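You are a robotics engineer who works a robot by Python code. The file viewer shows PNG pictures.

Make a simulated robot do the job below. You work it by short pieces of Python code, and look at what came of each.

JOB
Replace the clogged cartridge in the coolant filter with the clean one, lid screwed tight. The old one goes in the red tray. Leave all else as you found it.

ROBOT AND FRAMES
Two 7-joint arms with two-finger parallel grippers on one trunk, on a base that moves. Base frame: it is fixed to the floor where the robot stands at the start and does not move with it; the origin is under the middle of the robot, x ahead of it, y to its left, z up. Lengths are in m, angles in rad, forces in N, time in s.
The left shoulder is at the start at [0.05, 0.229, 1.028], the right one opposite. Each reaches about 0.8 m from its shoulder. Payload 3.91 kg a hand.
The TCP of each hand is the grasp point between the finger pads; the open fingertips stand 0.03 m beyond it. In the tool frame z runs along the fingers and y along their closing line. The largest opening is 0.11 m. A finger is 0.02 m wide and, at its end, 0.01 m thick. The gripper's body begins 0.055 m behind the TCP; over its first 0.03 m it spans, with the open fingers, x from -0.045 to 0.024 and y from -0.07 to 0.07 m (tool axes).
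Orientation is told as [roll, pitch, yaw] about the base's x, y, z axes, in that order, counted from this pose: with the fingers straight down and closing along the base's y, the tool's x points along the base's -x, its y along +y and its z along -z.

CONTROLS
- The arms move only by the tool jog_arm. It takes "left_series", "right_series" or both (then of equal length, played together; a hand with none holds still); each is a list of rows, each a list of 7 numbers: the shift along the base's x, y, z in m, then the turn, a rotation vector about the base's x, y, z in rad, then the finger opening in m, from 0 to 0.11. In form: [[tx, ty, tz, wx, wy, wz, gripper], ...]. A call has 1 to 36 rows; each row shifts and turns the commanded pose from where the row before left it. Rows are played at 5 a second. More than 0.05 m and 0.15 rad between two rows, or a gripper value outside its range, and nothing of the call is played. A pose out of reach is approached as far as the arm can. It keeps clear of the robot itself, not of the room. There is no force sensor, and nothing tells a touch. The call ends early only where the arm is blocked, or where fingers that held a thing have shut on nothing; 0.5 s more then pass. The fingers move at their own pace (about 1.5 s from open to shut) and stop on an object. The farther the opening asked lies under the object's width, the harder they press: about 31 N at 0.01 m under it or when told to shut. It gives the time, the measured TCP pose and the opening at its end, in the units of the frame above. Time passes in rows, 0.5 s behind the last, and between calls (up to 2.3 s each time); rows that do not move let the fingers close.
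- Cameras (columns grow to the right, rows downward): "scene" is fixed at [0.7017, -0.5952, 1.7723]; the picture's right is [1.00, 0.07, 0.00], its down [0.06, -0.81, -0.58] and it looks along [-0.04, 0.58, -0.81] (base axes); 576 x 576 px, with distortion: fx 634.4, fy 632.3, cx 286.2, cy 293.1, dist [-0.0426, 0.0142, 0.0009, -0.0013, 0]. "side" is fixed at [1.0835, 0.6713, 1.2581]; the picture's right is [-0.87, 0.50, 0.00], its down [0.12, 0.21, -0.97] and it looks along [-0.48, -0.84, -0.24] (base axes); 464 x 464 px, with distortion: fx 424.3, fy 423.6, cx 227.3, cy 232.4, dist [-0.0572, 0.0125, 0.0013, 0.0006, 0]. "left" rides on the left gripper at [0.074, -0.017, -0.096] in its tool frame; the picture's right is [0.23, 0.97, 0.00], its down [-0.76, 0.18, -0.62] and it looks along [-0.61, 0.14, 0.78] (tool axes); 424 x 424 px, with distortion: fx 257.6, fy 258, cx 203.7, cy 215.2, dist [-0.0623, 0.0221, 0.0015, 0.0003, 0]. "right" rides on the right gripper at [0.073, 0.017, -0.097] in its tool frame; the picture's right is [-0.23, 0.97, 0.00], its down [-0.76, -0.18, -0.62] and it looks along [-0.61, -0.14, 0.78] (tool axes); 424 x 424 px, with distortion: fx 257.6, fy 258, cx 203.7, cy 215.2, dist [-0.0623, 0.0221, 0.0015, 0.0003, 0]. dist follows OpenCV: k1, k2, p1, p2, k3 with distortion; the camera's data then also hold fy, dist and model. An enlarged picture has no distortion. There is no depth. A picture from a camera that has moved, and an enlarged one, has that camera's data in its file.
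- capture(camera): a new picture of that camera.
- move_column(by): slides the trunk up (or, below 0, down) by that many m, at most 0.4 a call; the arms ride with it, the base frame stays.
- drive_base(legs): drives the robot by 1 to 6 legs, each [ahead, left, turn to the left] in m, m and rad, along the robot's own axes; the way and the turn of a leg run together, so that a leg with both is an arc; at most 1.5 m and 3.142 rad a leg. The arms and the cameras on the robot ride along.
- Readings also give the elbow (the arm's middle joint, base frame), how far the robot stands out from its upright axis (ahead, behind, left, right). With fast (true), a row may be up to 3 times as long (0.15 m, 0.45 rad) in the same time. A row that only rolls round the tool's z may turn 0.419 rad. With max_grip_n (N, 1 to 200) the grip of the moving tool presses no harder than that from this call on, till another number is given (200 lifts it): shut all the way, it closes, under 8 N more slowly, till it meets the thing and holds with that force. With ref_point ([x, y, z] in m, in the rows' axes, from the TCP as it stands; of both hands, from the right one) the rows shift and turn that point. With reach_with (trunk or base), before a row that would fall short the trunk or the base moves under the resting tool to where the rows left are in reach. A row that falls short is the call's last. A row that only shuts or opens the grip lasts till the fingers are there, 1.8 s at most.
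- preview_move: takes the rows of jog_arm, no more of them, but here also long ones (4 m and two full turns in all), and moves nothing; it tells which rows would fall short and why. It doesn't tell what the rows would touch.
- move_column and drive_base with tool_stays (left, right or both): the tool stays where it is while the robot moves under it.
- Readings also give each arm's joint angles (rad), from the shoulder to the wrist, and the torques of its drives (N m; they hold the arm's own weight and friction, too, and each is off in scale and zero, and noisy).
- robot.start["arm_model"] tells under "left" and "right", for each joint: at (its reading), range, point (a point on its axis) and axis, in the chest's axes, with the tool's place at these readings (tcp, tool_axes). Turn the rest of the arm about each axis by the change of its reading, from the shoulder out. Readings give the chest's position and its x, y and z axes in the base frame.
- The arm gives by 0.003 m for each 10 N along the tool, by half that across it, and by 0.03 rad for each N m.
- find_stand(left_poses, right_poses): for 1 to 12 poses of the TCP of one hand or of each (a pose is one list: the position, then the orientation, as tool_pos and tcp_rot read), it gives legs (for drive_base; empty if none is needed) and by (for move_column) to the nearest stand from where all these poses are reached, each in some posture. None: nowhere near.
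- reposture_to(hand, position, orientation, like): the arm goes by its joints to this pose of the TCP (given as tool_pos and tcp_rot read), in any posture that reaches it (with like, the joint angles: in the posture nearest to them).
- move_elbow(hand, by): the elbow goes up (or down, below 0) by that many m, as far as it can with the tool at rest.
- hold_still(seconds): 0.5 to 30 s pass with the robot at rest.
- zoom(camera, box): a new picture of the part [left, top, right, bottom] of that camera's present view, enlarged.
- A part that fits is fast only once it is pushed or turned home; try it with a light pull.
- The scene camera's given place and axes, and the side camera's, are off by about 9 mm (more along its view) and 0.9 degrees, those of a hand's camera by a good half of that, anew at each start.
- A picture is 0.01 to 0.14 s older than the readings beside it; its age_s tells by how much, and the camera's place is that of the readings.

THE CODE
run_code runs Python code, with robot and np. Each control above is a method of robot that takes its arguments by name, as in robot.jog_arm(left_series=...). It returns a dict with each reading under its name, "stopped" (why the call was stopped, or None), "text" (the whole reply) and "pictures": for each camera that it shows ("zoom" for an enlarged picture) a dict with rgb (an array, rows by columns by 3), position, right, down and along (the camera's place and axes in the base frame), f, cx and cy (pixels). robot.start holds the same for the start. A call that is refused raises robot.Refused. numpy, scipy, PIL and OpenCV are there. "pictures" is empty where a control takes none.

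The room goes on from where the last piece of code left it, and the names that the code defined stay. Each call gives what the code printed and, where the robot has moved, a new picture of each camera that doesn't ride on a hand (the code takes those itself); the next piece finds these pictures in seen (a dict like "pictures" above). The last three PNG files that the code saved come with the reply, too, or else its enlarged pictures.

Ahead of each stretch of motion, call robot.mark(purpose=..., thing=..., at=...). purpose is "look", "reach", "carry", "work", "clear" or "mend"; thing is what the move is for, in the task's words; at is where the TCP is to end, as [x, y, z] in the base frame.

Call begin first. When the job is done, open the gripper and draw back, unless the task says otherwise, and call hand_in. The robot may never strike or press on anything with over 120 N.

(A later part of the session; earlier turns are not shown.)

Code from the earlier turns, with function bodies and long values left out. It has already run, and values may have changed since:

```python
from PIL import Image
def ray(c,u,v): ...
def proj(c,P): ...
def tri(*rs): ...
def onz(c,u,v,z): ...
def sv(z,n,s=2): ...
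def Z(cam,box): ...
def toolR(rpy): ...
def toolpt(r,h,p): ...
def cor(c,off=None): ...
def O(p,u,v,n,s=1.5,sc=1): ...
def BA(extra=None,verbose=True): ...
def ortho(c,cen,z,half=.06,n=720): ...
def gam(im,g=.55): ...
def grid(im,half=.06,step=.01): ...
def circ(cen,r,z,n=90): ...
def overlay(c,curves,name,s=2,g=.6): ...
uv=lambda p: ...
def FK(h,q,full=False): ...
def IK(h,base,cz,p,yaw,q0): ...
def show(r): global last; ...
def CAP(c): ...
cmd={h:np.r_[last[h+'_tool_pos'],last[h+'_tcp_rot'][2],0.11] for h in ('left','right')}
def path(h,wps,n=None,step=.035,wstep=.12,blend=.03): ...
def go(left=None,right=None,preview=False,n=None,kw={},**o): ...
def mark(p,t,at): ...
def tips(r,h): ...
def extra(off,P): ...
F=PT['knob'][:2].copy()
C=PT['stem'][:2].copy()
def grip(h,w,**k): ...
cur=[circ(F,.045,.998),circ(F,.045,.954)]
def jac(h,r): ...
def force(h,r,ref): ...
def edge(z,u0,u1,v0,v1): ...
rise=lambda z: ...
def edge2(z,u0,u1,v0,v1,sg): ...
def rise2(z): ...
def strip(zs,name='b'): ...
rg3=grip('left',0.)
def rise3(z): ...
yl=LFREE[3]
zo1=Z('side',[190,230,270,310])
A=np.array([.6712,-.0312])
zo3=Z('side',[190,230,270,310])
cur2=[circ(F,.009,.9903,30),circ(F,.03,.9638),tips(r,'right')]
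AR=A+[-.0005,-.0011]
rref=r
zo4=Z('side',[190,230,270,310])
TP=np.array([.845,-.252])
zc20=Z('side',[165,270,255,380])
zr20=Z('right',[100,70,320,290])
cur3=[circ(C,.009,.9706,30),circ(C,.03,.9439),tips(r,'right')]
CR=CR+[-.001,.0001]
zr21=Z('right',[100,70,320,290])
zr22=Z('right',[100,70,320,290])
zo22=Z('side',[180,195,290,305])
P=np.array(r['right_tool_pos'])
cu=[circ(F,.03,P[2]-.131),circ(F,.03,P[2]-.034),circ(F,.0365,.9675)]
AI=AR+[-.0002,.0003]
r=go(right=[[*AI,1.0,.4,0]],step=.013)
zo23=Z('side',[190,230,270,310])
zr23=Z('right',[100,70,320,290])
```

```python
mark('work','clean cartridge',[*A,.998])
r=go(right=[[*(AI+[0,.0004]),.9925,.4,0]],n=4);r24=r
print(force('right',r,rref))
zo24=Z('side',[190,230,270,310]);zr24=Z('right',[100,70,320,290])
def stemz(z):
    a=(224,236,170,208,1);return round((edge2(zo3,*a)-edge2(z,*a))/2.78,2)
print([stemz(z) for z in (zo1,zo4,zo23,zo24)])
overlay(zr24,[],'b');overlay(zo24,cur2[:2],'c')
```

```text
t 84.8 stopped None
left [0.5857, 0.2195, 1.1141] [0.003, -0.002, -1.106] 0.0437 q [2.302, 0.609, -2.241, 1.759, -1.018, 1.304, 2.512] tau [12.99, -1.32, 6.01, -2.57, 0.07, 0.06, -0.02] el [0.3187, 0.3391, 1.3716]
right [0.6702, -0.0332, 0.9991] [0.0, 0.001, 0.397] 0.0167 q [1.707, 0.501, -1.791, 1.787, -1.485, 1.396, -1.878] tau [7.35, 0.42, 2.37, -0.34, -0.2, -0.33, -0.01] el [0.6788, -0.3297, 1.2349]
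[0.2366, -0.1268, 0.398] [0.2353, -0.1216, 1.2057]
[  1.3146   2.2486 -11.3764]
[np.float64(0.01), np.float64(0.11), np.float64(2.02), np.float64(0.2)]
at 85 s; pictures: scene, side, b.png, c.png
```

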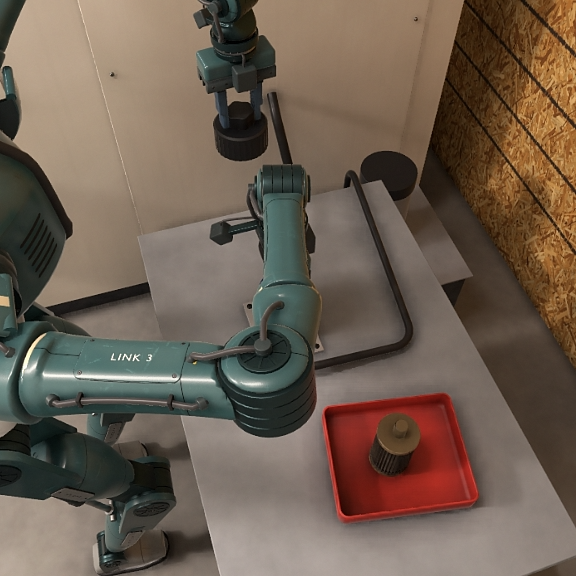

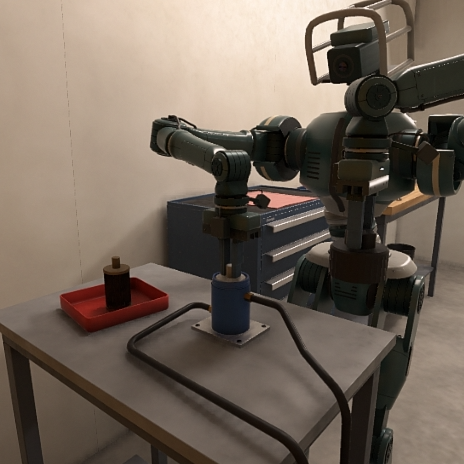

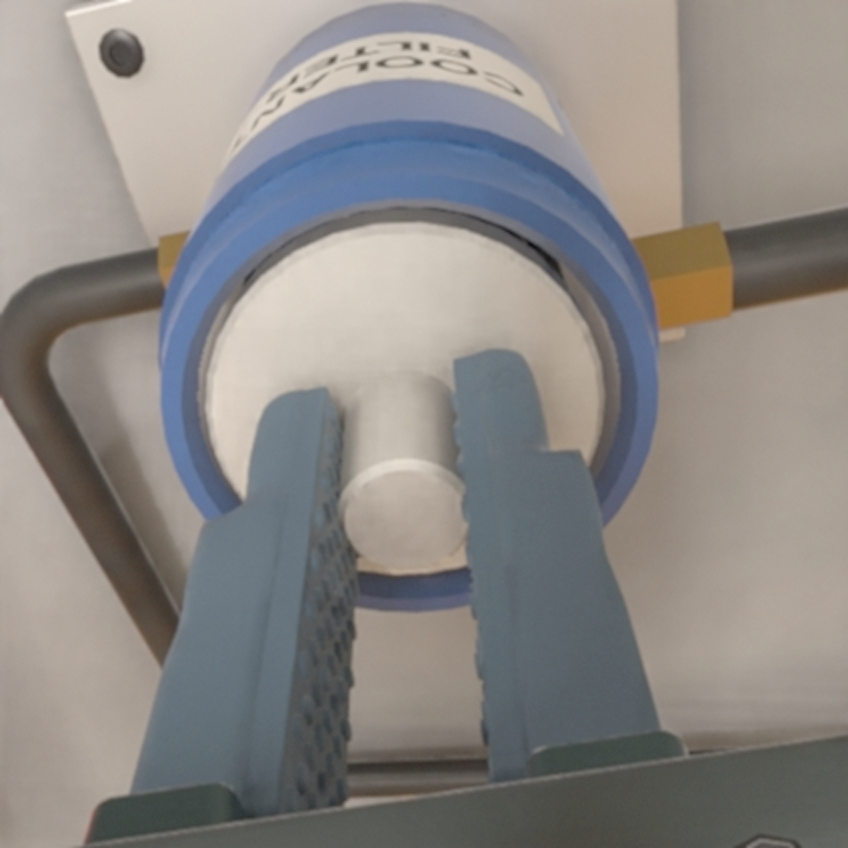

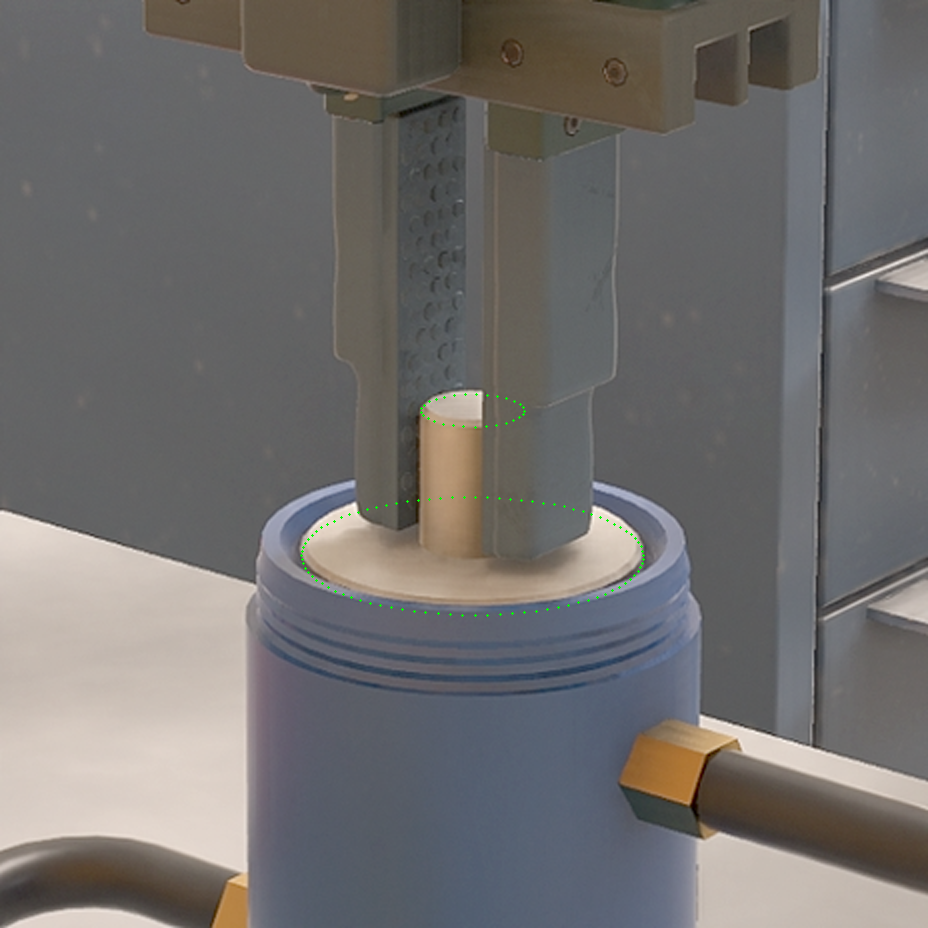

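```python
ims=[gam(z['rgb'][185:315,125:350],.6) for z in (zo3,zo4,zo24)]
Image.fromarray(np.vstack(ims)).resize((225*4,130*12),Image.BICUBIC).save('a.png')
def eu(z,v0,v1,u0,u1,sg):
    b=z['rgb'].astype(float)[v0:v1,u0:u1,0].mean(0);d=np.clip(sg*np.diff(b),0,None);i=d[2:-2].argmax()+2;k=np.arange(i-2,i+3);return round(u0+.5+(k*d[k]).sum()/d[k].sum(),2)
for z in (zo1,zo3,zo4,zo23,zo24): print(eu(z,274,279,146,160,1),eu(z,274,279,314,328,-1))
```

```text
150.81 321.59
150.79 321.53
150.05 320.9
151.83 319.87
150.21 320.63
at 85 s; pictures: a.png
```

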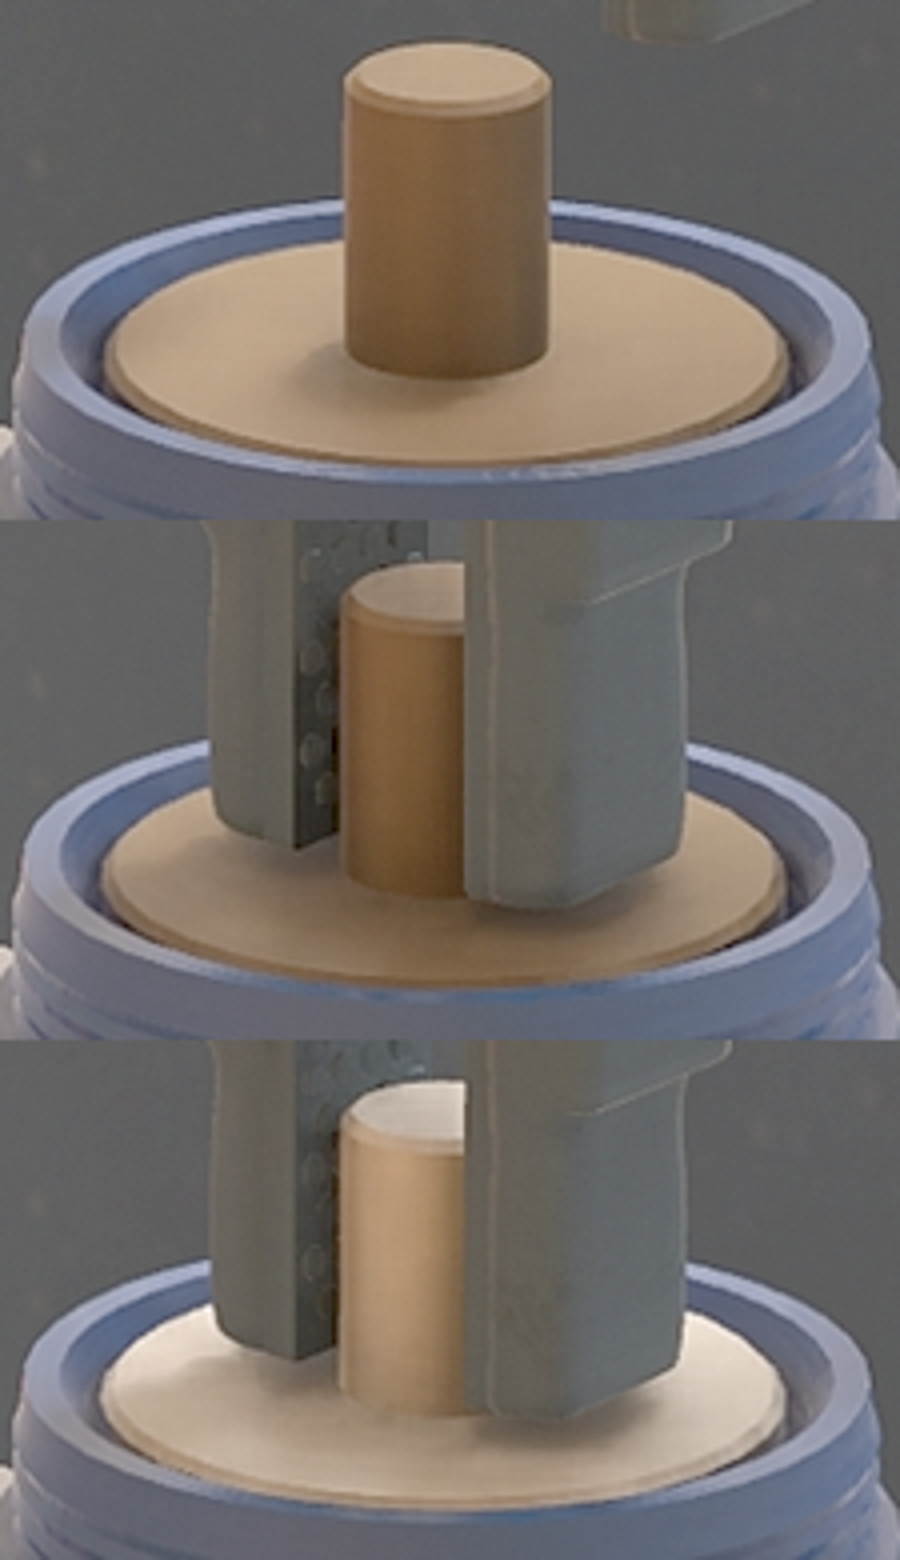

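```python
mark('clear','clean cartridge',[.76,-.30,1.11])
r=robot.jog_arm(right_series=[[0,0,.005,0,0,0,.02],[0,0,.001,0,0,0,.04]]);cmd['right'][2]+=.006;cmd['right'][4]=.04;show(r)
assert r['right_width']>.033
r=go(right=[[*AI,1.07,.4,.04],[.76,-.30,1.11,.4,.06]],step=.033)
zo25=Z('side',[190,230,270,310]);zo26=Z('scene',[235,245,331,341]);print('stem',stemz(zo25))
overlay(zo26,[],'a')
assert abs(stemz(zo25))<.6
mark('carry','lid of the coolant filter',[*A,1.043])
AL=np.array([.6705,-.0316])
r=go(left=[[*AL,1.115,yl,0],[*AL,1.06,yl,0]],step=.028,blend=.025);r27=r
za27=Z('side',[190,230,270,310]);zs27=Z('scene',[235,235,331,331]);zc27=Z('left',[90,70,330,310])
h=r['left_tool_pos'][2]-1.034
cu=[circ(F,.0448,.998+h),circ(F,.0448,.954+h)]
overlay(za27,cu,'b');overlay(zs27,cu,'c')
```

```text
t 85.6 stopped None
left [0.5868, 0.2213, 1.114] [0.003, -0.002, -1.106] 0.0437 q [2.304, 0.609, -2.239, 1.759, -1.016, 1.306, 2.512] tau [13.1, -1.5, 5.98, -2.53, 0.1, 0.07, -0.02] el [0.3187, 0.3391, 1.3716]
right [0.6716, -0.0326, 0.9989] [0.0, 0.003, 0.397] 0.0398 q [1.707, 0.503, -1.791, 1.789, -1.485, 1.396, -1.876] tau [12.49, 1.73, 5.78, -0.05, 0.09, 0.15, 0.03] el [0.6788, -0.3297, 1.2349]
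[0.2366, -0.1268, 0.398] [0.2352, -0.1215, 1.2051]
t 88.6 stopped None
left [0.5867, 0.2212, 1.114] [0.003, -0.002, -1.106] 0.0437 q [2.302, 0.609, -2.241, 1.759, -1.016, 1.304, 2.512] tau [12.86, -2.16, 6.2, -2.65, 0.07, 0.09, -0.03] el [0.3187, 0.3391, 1.3716]
right [0.7617, -0.2993, 1.1112] [0.005, -0.003, 0.4] 0.0584 q [1.939, 1.246, -1.707, 1.834, -1.401, 1.742, -2.55] tau [7.68, -2.54, 5.06, -0.48, -0.05, 0.03, 0.04] el [0.5826, -0.5369, 1.2473]
[0.2366, -0.1268, 0.398] [0.2351, -0.1216, 1.2055]
stem 0.21
t 91.9 stopped None
left [0.671, -0.0309, 1.0571] [0.003, -0.002, -1.106] 0.0437 q [2.079, -0.115, -2.079, 1.36, -0.913, 1.197, 2.854] tau [13.76, 3.23, 5.33, -3.44, 0.12, 0.08, -0.01] el [0.4647, 0.1672, 1.3453]
right [0.7618, -0.2996, 1.1107] [0.003, -0.001, 0.399] 0.0584 q [1.937, 1.248, -1.709, 1.834, -1.403, 1.742, -2.55] tau [8.09, -1.39, 5.38, -0.57, 0.05, 0.13, 0.05] el [0.5806, -0.5355, 1.2444]
[0.2366, -0.1268, 0.398] [0.2351, -0.1215, 1.2055]
at 92 s; pictures: scene, side, a.png, b.png, c.png
```

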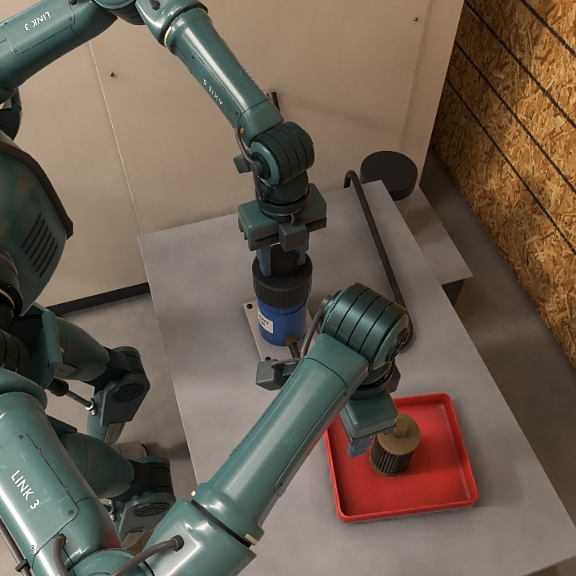

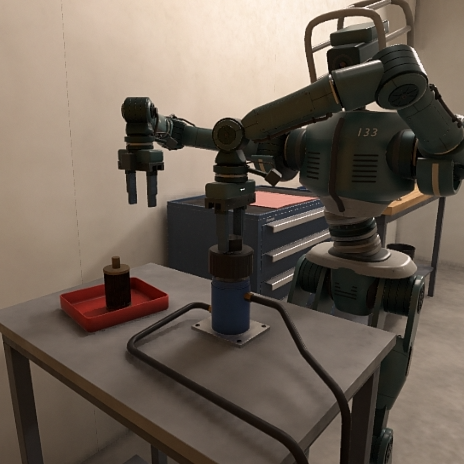

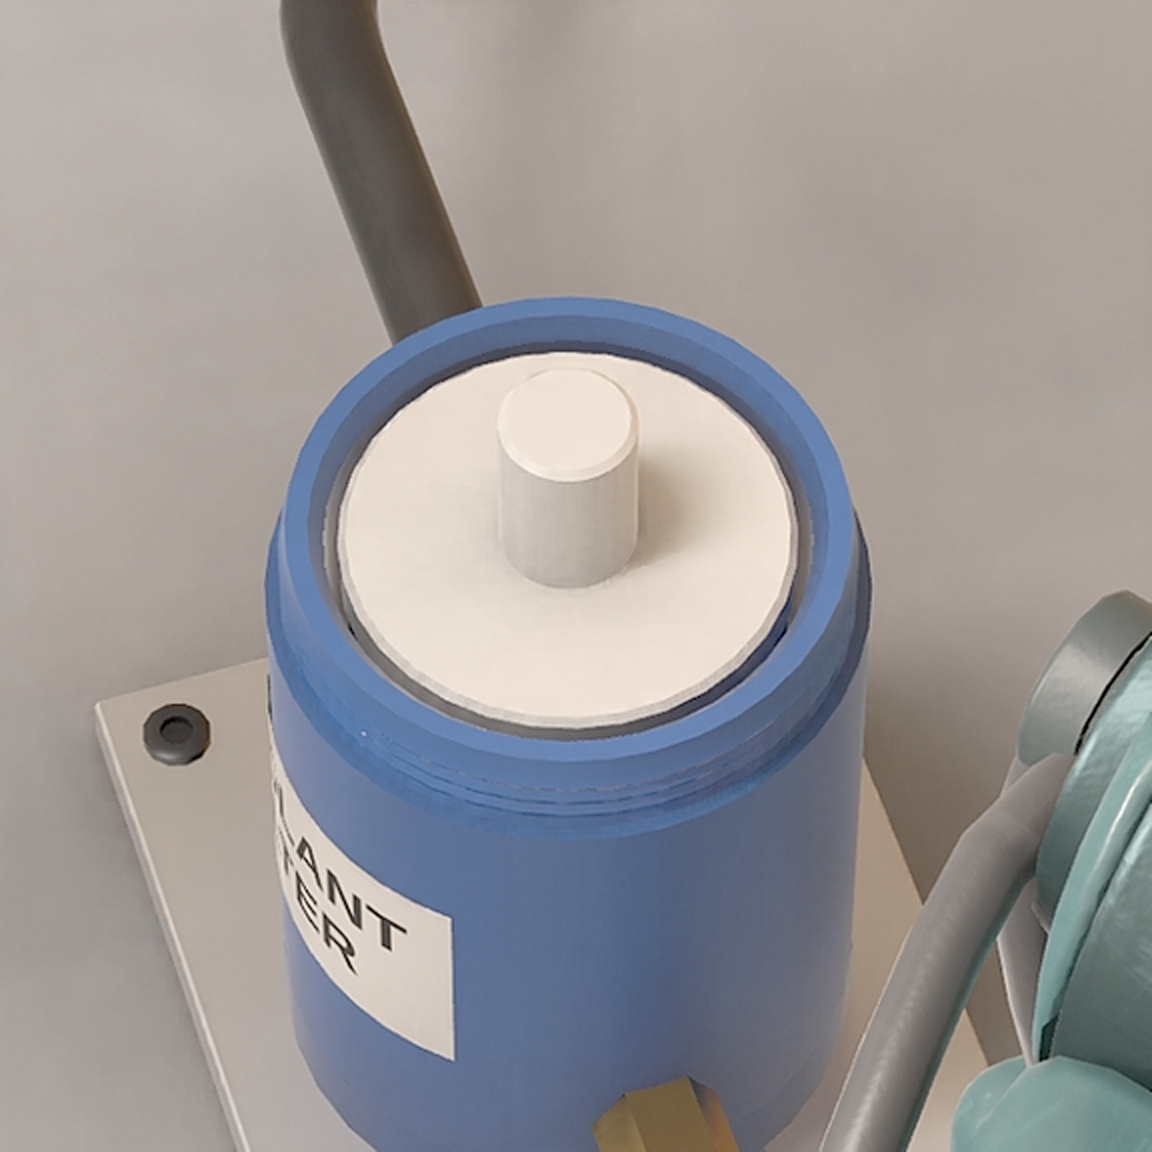

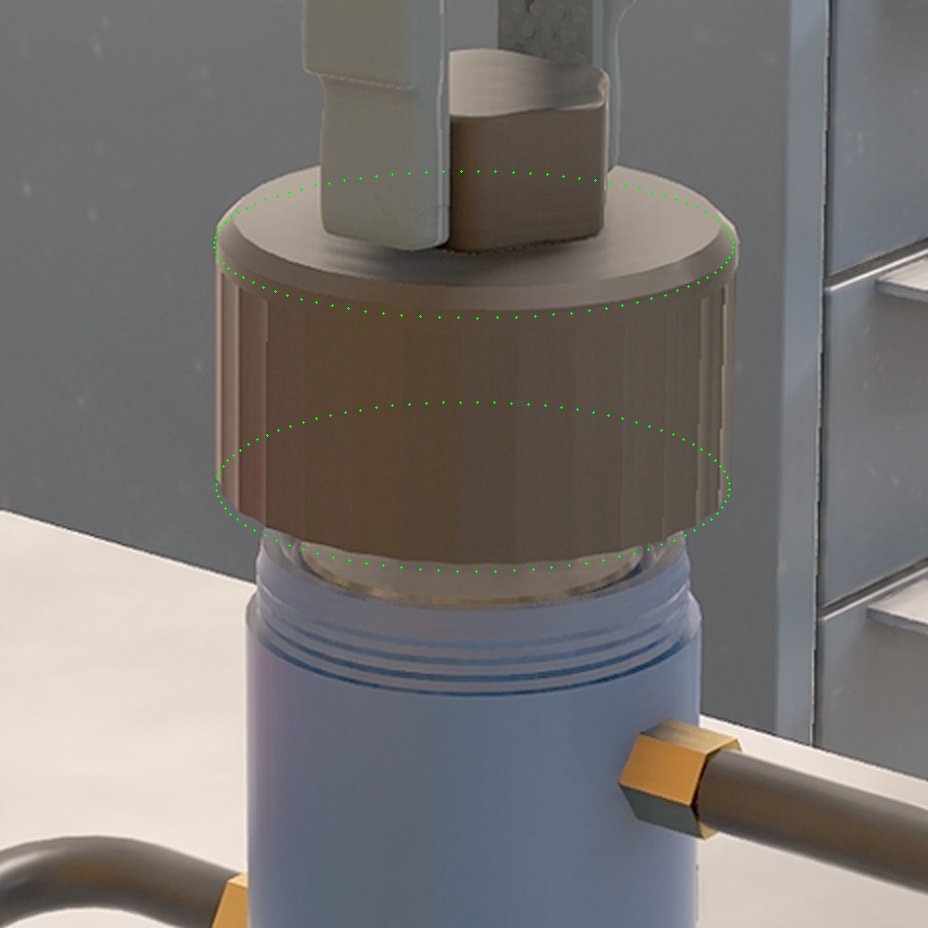

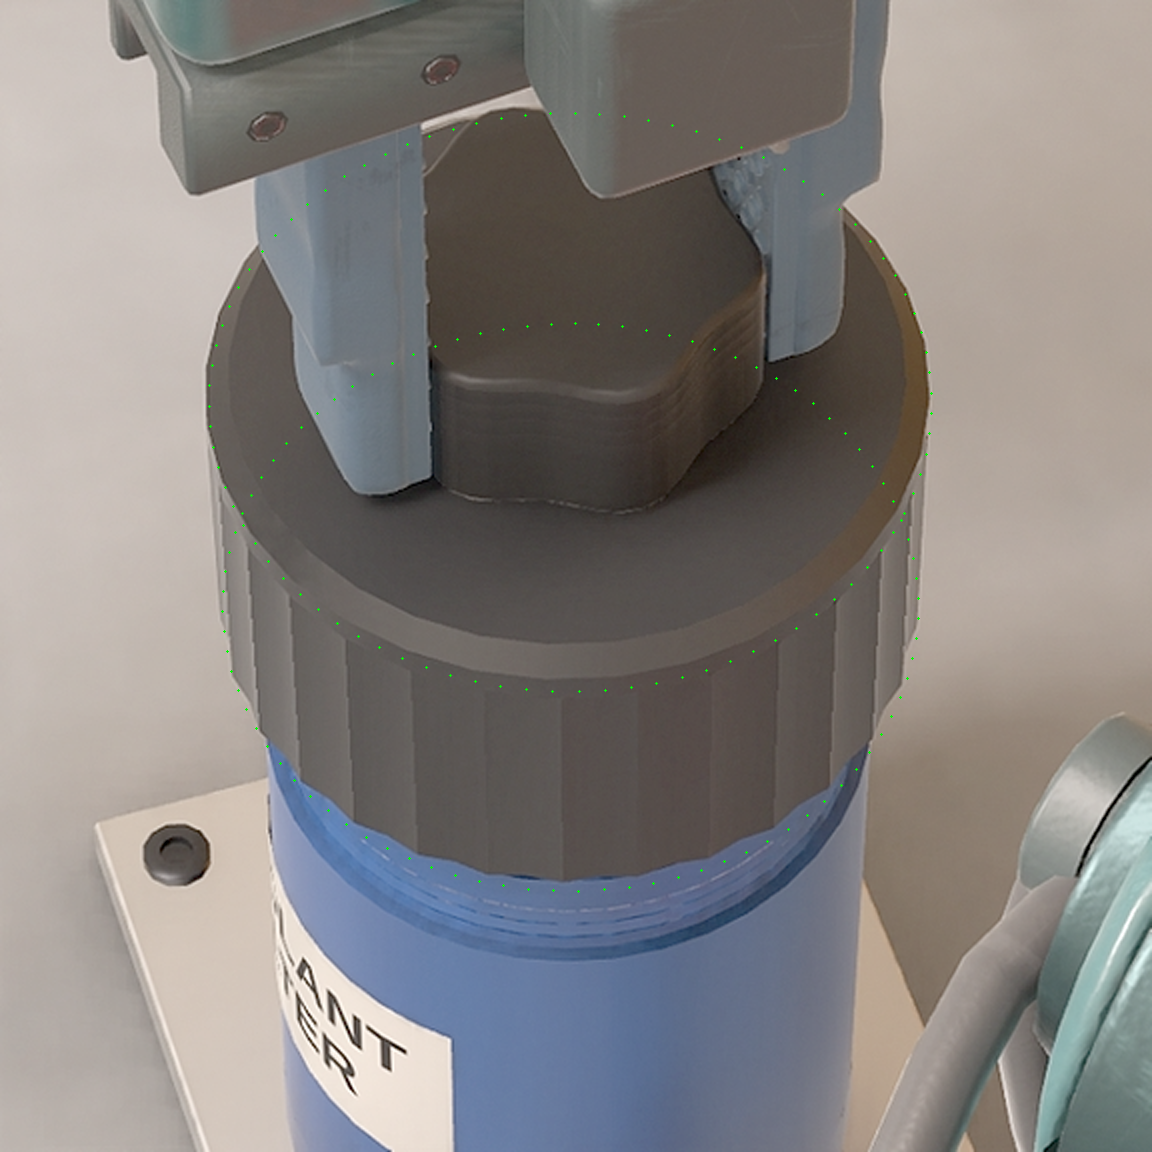

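```python
AL2=AL+[.0003,-.0003]
r=go(left=[[*AL2,1.042,yl,0]],n=6);r28=r
print('force',force('left',r,r27))
za28=Z('side',[190,230,270,310]);zc28=Z('left',[90,70,330,310])
print('rise',rise3(za28))
overlay(zc28,[],'b');overlay(za28,cur,'c')
```

```text
t 93.3 stopped None
left [0.6719, -0.0327, 1.0427] [0.003, 0.0, -1.106] 0.0437 q [2.053, -0.127, -2.098, 1.36, -0.927, 1.171, 2.859] tau [12.56, 2.93, 4.73, -1.78, 0.1, -0.38, 0.1] el [0.4684, 0.1643, 1.3386]
right [0.7616, -0.2996, 1.1109] [0.003, -0.001, 0.399] 0.0584 q [1.937, 1.248, -1.709, 1.834, -1.403, 1.742, -2.55] tau [7.79, -1.76, 5.4, -0.43, 0.02, 0.1, 0.04] el [0.5806, -0.5355, 1.2444]
[0.2366, -0.1268, 0.398] [0.2349, -0.1215, 1.2056]
force [ 1.0374 -1.6043 -5.1768]
rise 8.97
at 93 s; pictures: scene, side, b.png, c.png
```

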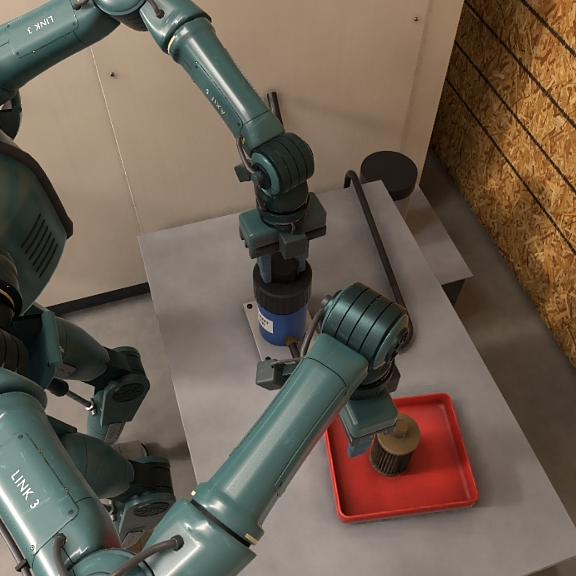

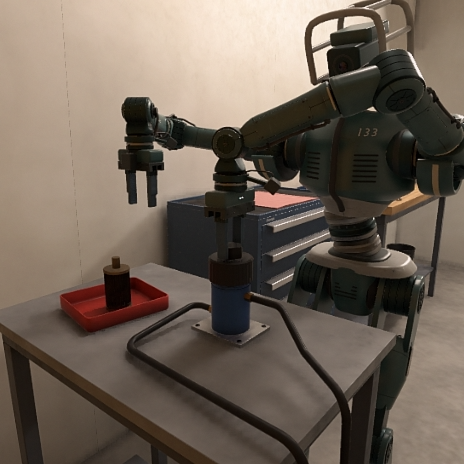

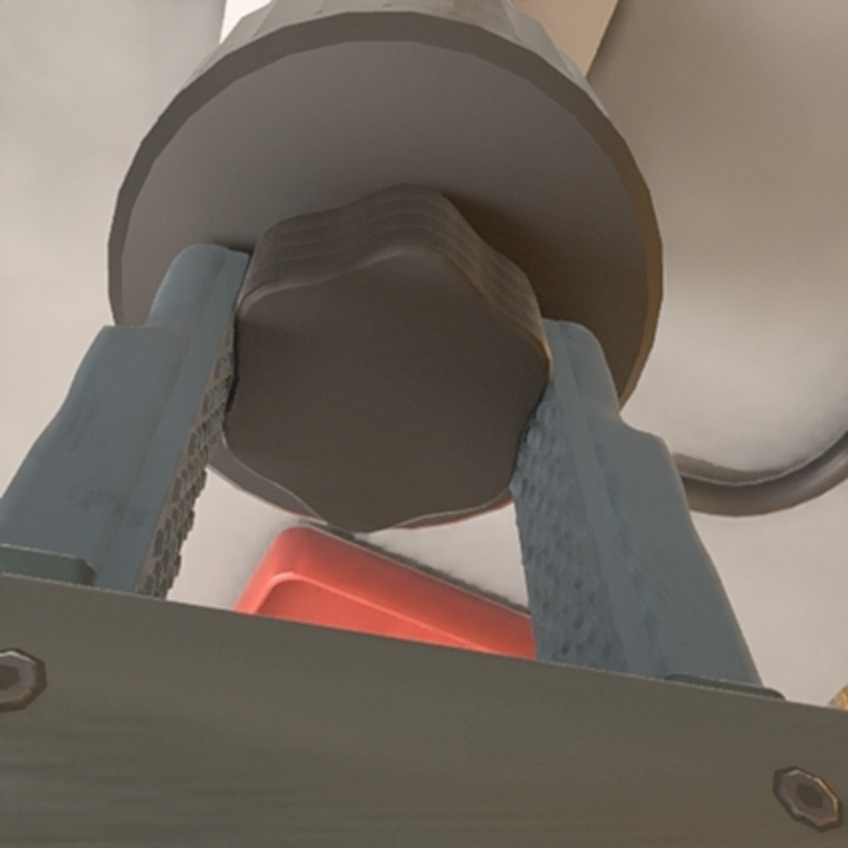

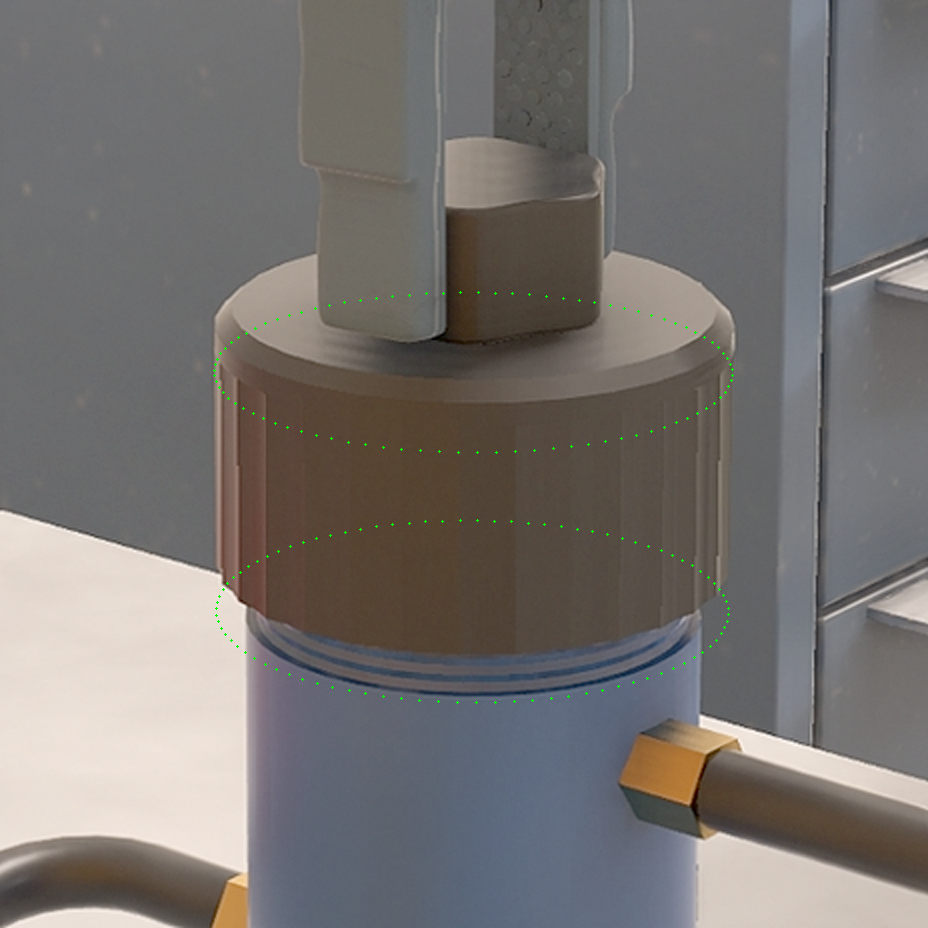

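```python
mark('work','lid of the coolant filter',[*A,1.04])
AC=np.array([.6703,-.0312])
r=go(left=[[*AC,1.0415,yl-1,0],[*AC,1.0395,yl-5.24,0]],wstep=.28,blend=.0001);r29=r
print('force',force('left',r,rg3))
za29=Z('side',[190,230,270,310]);zc29=Z('left',[90,70,330,310])
print('rise',rise3(za29))
overlay(zc29,[],'b');overlay(za29,cur,'c')
```

```text
t 97.9 stopped None
left [0.6725, -0.0315, 1.0406] [0.001, 0.0, -0.061] 0.0437 q [1.714, -0.017, -1.67, 1.36, -1.41, 1.503, -2.234] tau [13.06, 0.67, 6.0, 0.81, 0.49, 0.15, -0.05] el [0.4866, 0.2027, 1.2496]
right [0.7615, -0.3004, 1.1108] [0.003, -0.001, 0.399] 0.0584 q [1.939, 1.246, -1.709, 1.834, -1.401, 1.742, -2.55] tau [8.04, -1.96, 5.73, -0.4, 0.04, 0.09, 0.03] el [0.5806, -0.5355, 1.2444]
[0.2366, -0.1268, 0.398] [0.2352, -0.1216, 1.2052]
force [-2.237  -0.9326 -2.2361]
rise 6.49
at 98 s; pictures: scene, side, b.png, c.png
```

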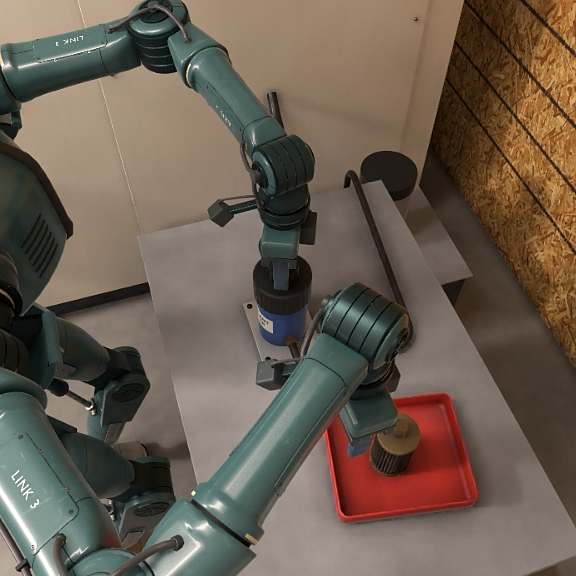

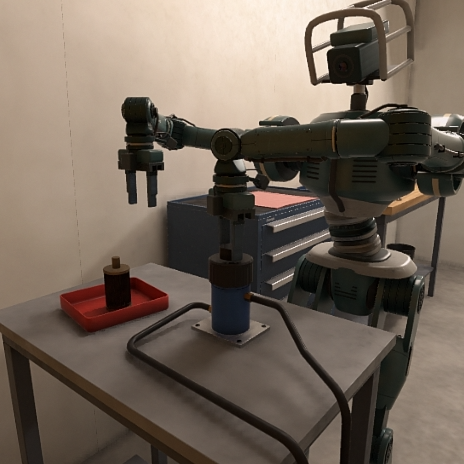

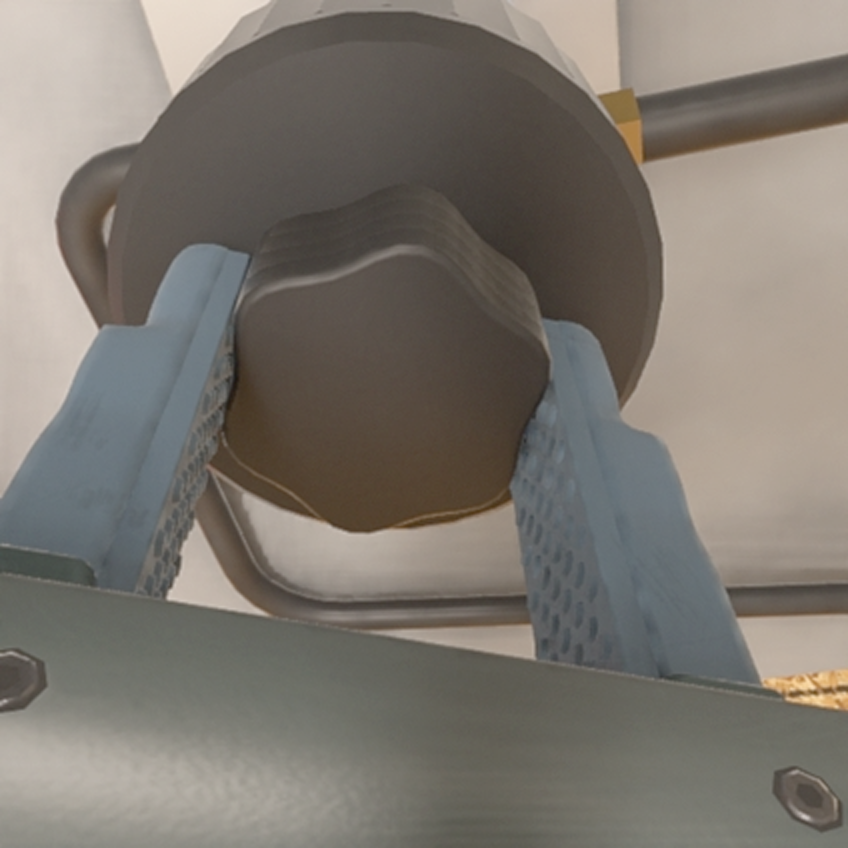

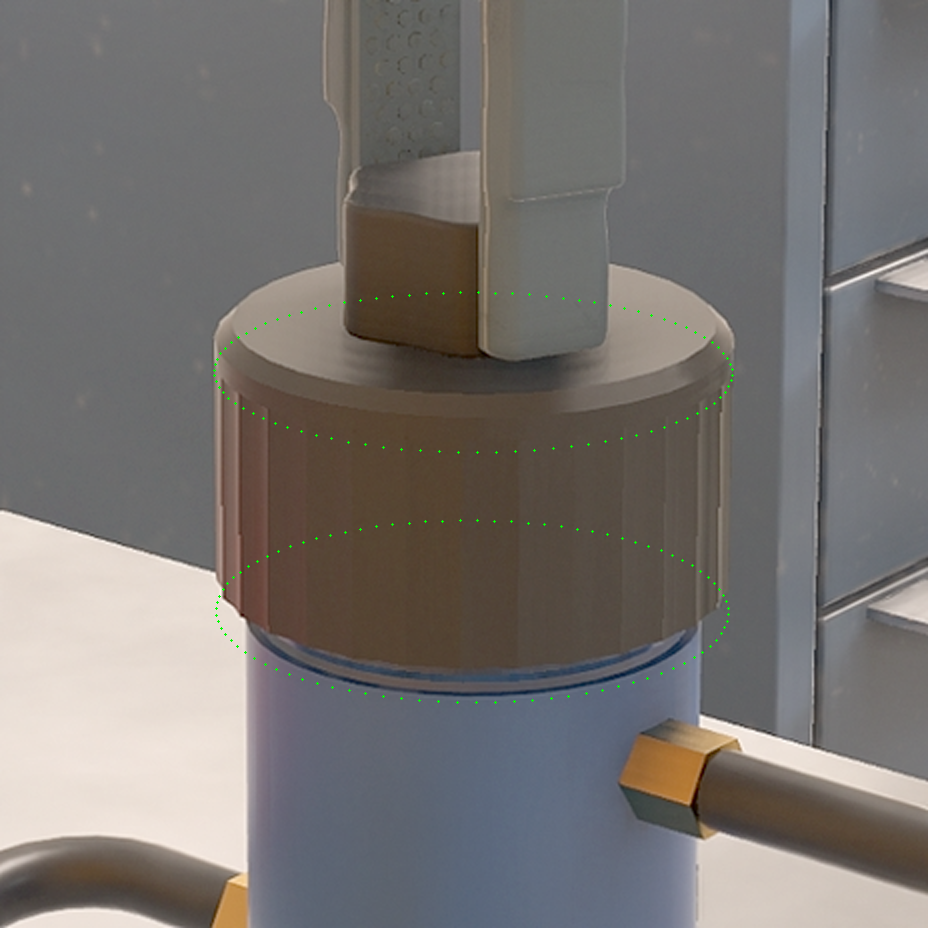

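```python
def regrip(zt,k=5):
    mark('reach','lid of the coolant filter',[*A,zt])
    r=grip('left',.066);assert r['left_width']>.058
    W=cmd['left'].copy();W[3]+=k*np.pi/3;W[2]+=np.clip(zt-r['left_tool_pos'][2],-.003,.003)
    r=go([W],wstep=.4)
    e=np.array(r['left_tool_pos'])-[*A,zt];print('err',e);assert not r['stopped'] and np.abs(e).max()<.003
    r=grip('left',0.);assert .042<r['left_width']<.0448
    return r
rs=6.49
for i in range(2):
    rr=regrip(1.0347+rs/1000)
    mark('work','lid of the coolant filter',[*A,1.0347+rs/1000-.0025])
    r=go([cmd['left']+[0,0,-.0027,-5*np.pi/3,0]],wstep=.28)
    print('force',force('left',r,rg3))
    za30=Z('side',[190,230,270,310]);zc30=Z('left',[90,70,330,310])
    new=rise3(za30);print('rise',new)
    overlay(zc30,[],'b');overlay(za30,cur,'c')
    assert abs(rs-new-2.5)<.3 and not r['stopped']
    rs=new
```

```text
t 98.6 stopped None
left [0.6709, -0.0324, 1.0383] [0.001, 0.0, -0.061] 0.0664 q [1.712, -0.016, -1.672, 1.363, -1.41, 1.501, -2.231] tau [14.91, 0.77, 6.61, -0.38, 0.16, 0.02, 0.0] el [0.487, 0.2053, 1.2454]
right [0.7613, -0.3004, 1.111] [0.003, -0.001, 0.399] 0.0584 q [1.939, 1.246, -1.707, 1.834, -1.401, 1.742, -2.55] tau [8.13, -2.19, 5.41, -0.64, 0.04, 0.14, 0.03] el [0.5806, -0.5355, 1.2444]
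[0.2365, -0.1268, 0.398] [0.235, -0.1216, 1.2052]
t 102.4 stopped None
left [0.6718, -0.0323, 1.0408] [0.0, 0.001, -1.106] 0.0664 q [2.054, -0.127, -2.105, 1.36, -0.92, 1.168, 2.855] tau [14.09, 3.74, 5.19, -2.69, 0.06, 0.03, -0.02] el [0.4693, 0.1609, 1.3384]
right [0.7615, -0.3004, 1.1108] [0.003, -0.001, 0.399] 0.0584 q [1.937, 1.248, -1.709, 1.834, -1.403, 1.74, -2.55] tau [8.13, -1.41, 5.56, -0.37, 0.04, 0.14, 0.03] el [0.5806, -0.5355, 1.2444]
[0.2366, -0.1268, 0.398] [0.2358, -0.1215, 1.2061]
err [ 0.0006 -0.0011 -0.0004]
t 103.5 stopped None
left [0.6716, -0.0322, 1.041] [0.0, 0.0, -1.106] 0.0434 q [2.056, -0.127, -2.103, 1.361, -0.92, 1.168, 2.857] tau [13.87, 3.42, 5.11, -2.94, 0.11, 0.07, -0.06] el [0.4689, 0.1626, 1.3407]
right [0.7614, -0.3004, 1.1109] [0.003, -0.001, 0.399] 0.0584 q [1.937, 1.248, -1.709, 1.834, -1.403, 1.74, -2.55] tau [8.19, -1.83, 5.67, -0.74, 0.04, 0.13, -0.05] el [0.5806, -0.5355, 1.2444]
[0.2366, -0.1268, 0.398] [0.2357, -0.1215, 1.2061]
t 108.1 stopped None
left [0.6718, -0.0314, 1.0392] [-0.002, 0.0, -0.062] 0.0434 q [1.703, -0.014, -1.658, 1.361, -1.422, 1.511, -2.234] tau [14.84, 0.09, 8.12, -0.17, 0.2, -0.29, -0.08] el [0.483, 0.2037, 1.244]
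right [0.7606, -0.3004, 1.1099] [0.003, -0.001, 0.399] 0.0584 q [1.939, 1.246, -1.709, 1.834, -1.401, 1.742, -2.55] tau [8.07, -1.88, 5.41, -0.67, 0.01, 0.1, 0.04] el [0.5847, -0.5359, 1.2427]
[0.2366, -0.1268, 0.398] [0.2357, -0.1212, 1.2058]
force [ 0.4009 -2.2903  2.7332]
rise 3.97
t 108.8 stopped None
left [0.671, -0.0323, 1.0401] [0.0, 0.0, -0.061] 0.0666 q [1.703, -0.016, -1.656, 1.361, -1.421, 1.511, -2.231] tau [14.66, 1.3, 6.46, -0.15, 0.13, 0.07, 0.02] el [0.4851, 0.206, 1.2465]
right [0.7605, -0.3007, 1.1098] [0.003, -0.001, 0.399] 0.0584 q [1.937, 1.246, -1.709, 1.834, -1.401, 1.742, -2.55] tau [8.49, -1.79, 5.29, -0.3, 0.06, 0.19, -0.03] el [0.5798, -0.5352, 1.2449]
[0.2366, -0.1268, 0.398] [0.2357, -0.1215, 1.2058]
t 112.6 stopped None
left [0.6712, -0.0322, 1.0381] [-0.001, 0.0, -1.102] 0.0666 q [2.032, -0.115, -2.08, 1.367, -0.962, 1.178, 2.878] tau [13.46, 2.52, 5.67, -2.51, 0.19, 0.2, -0.1] el [0.4679, 0.1672, 1.3333]
right [0.7604, -0.3006, 1.1099] [0.003, -0.001, 0.399] 0.0584 q [1.937, 1.246, -1.709, 1.834, -1.403, 1.742, -2.55] tau [8.25, -1.99, 5.63, -0.73, 0.04, 0.15, 0.01] el [0.5798, -0.5352, 1.2449]
[0.2366, -0.1268, 0.398] [0.2355, -0.1214, 1.206]
err [ 0.     -0.001  -0.0006]
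t 113.7 stopped None
left [0.6716, -0.0323, 1.038] [-0.001, 0.0, -1.102] 0.0435 q [2.032, -0.115, -2.08, 1.367, -0.962, 1.178, 2.878] tau [13.16, 2.68, 5.35, -1.78, 0.55, 0.46, -0.04] el [0.4679, 0.1672, 1.3333]
right [0.7609, -0.3008, 1.1096] [0.003, -0.001, 0.399] 0.0584 q [1.937, 1.246, -1.709, 1.834, -1.403, 1.742, -2.55] tau [8.24, -1.76, 5.45, -0.45, 0.06, 0.13, -0.01] el [0.5798, -0.5352, 1.2449]
[0.2366, -0.1268, 0.398] [0.236, -0.1215, 1.2059]
t 118.3 stopped None
left [0.6725, -0.0304, 1.0366] [0.0, 0.001, -0.06] 0.0435 q [1.703, -0.014, -1.672, 1.367, -1.421, 1.497, -2.231] tau [12.91, -0.02, 6.32, 0.44, 0.55, 0.29, -0.12] el [0.486, 0.2058, 1.2444]
right [0.7607, -0.3008, 1.1097] [0.003, -0.001, 0.399] 0.0584 q [1.936, 1.248, -1.709, 1.836, -1.403, 1.738, -2.55] tau [8.21, -1.58, 5.36, -0.47, 0.04, 0.13, 0.05] el [0.5812, -0.5385, 1.2448]
[0.2366, -0.1268, 0.398] [0.2351, -0.1215, 1.2074]
force [-2.7535 -0.7768 -1.451 ]
rise 1.49
at 118 s; pictures: scene, side, b.png, c.png
```

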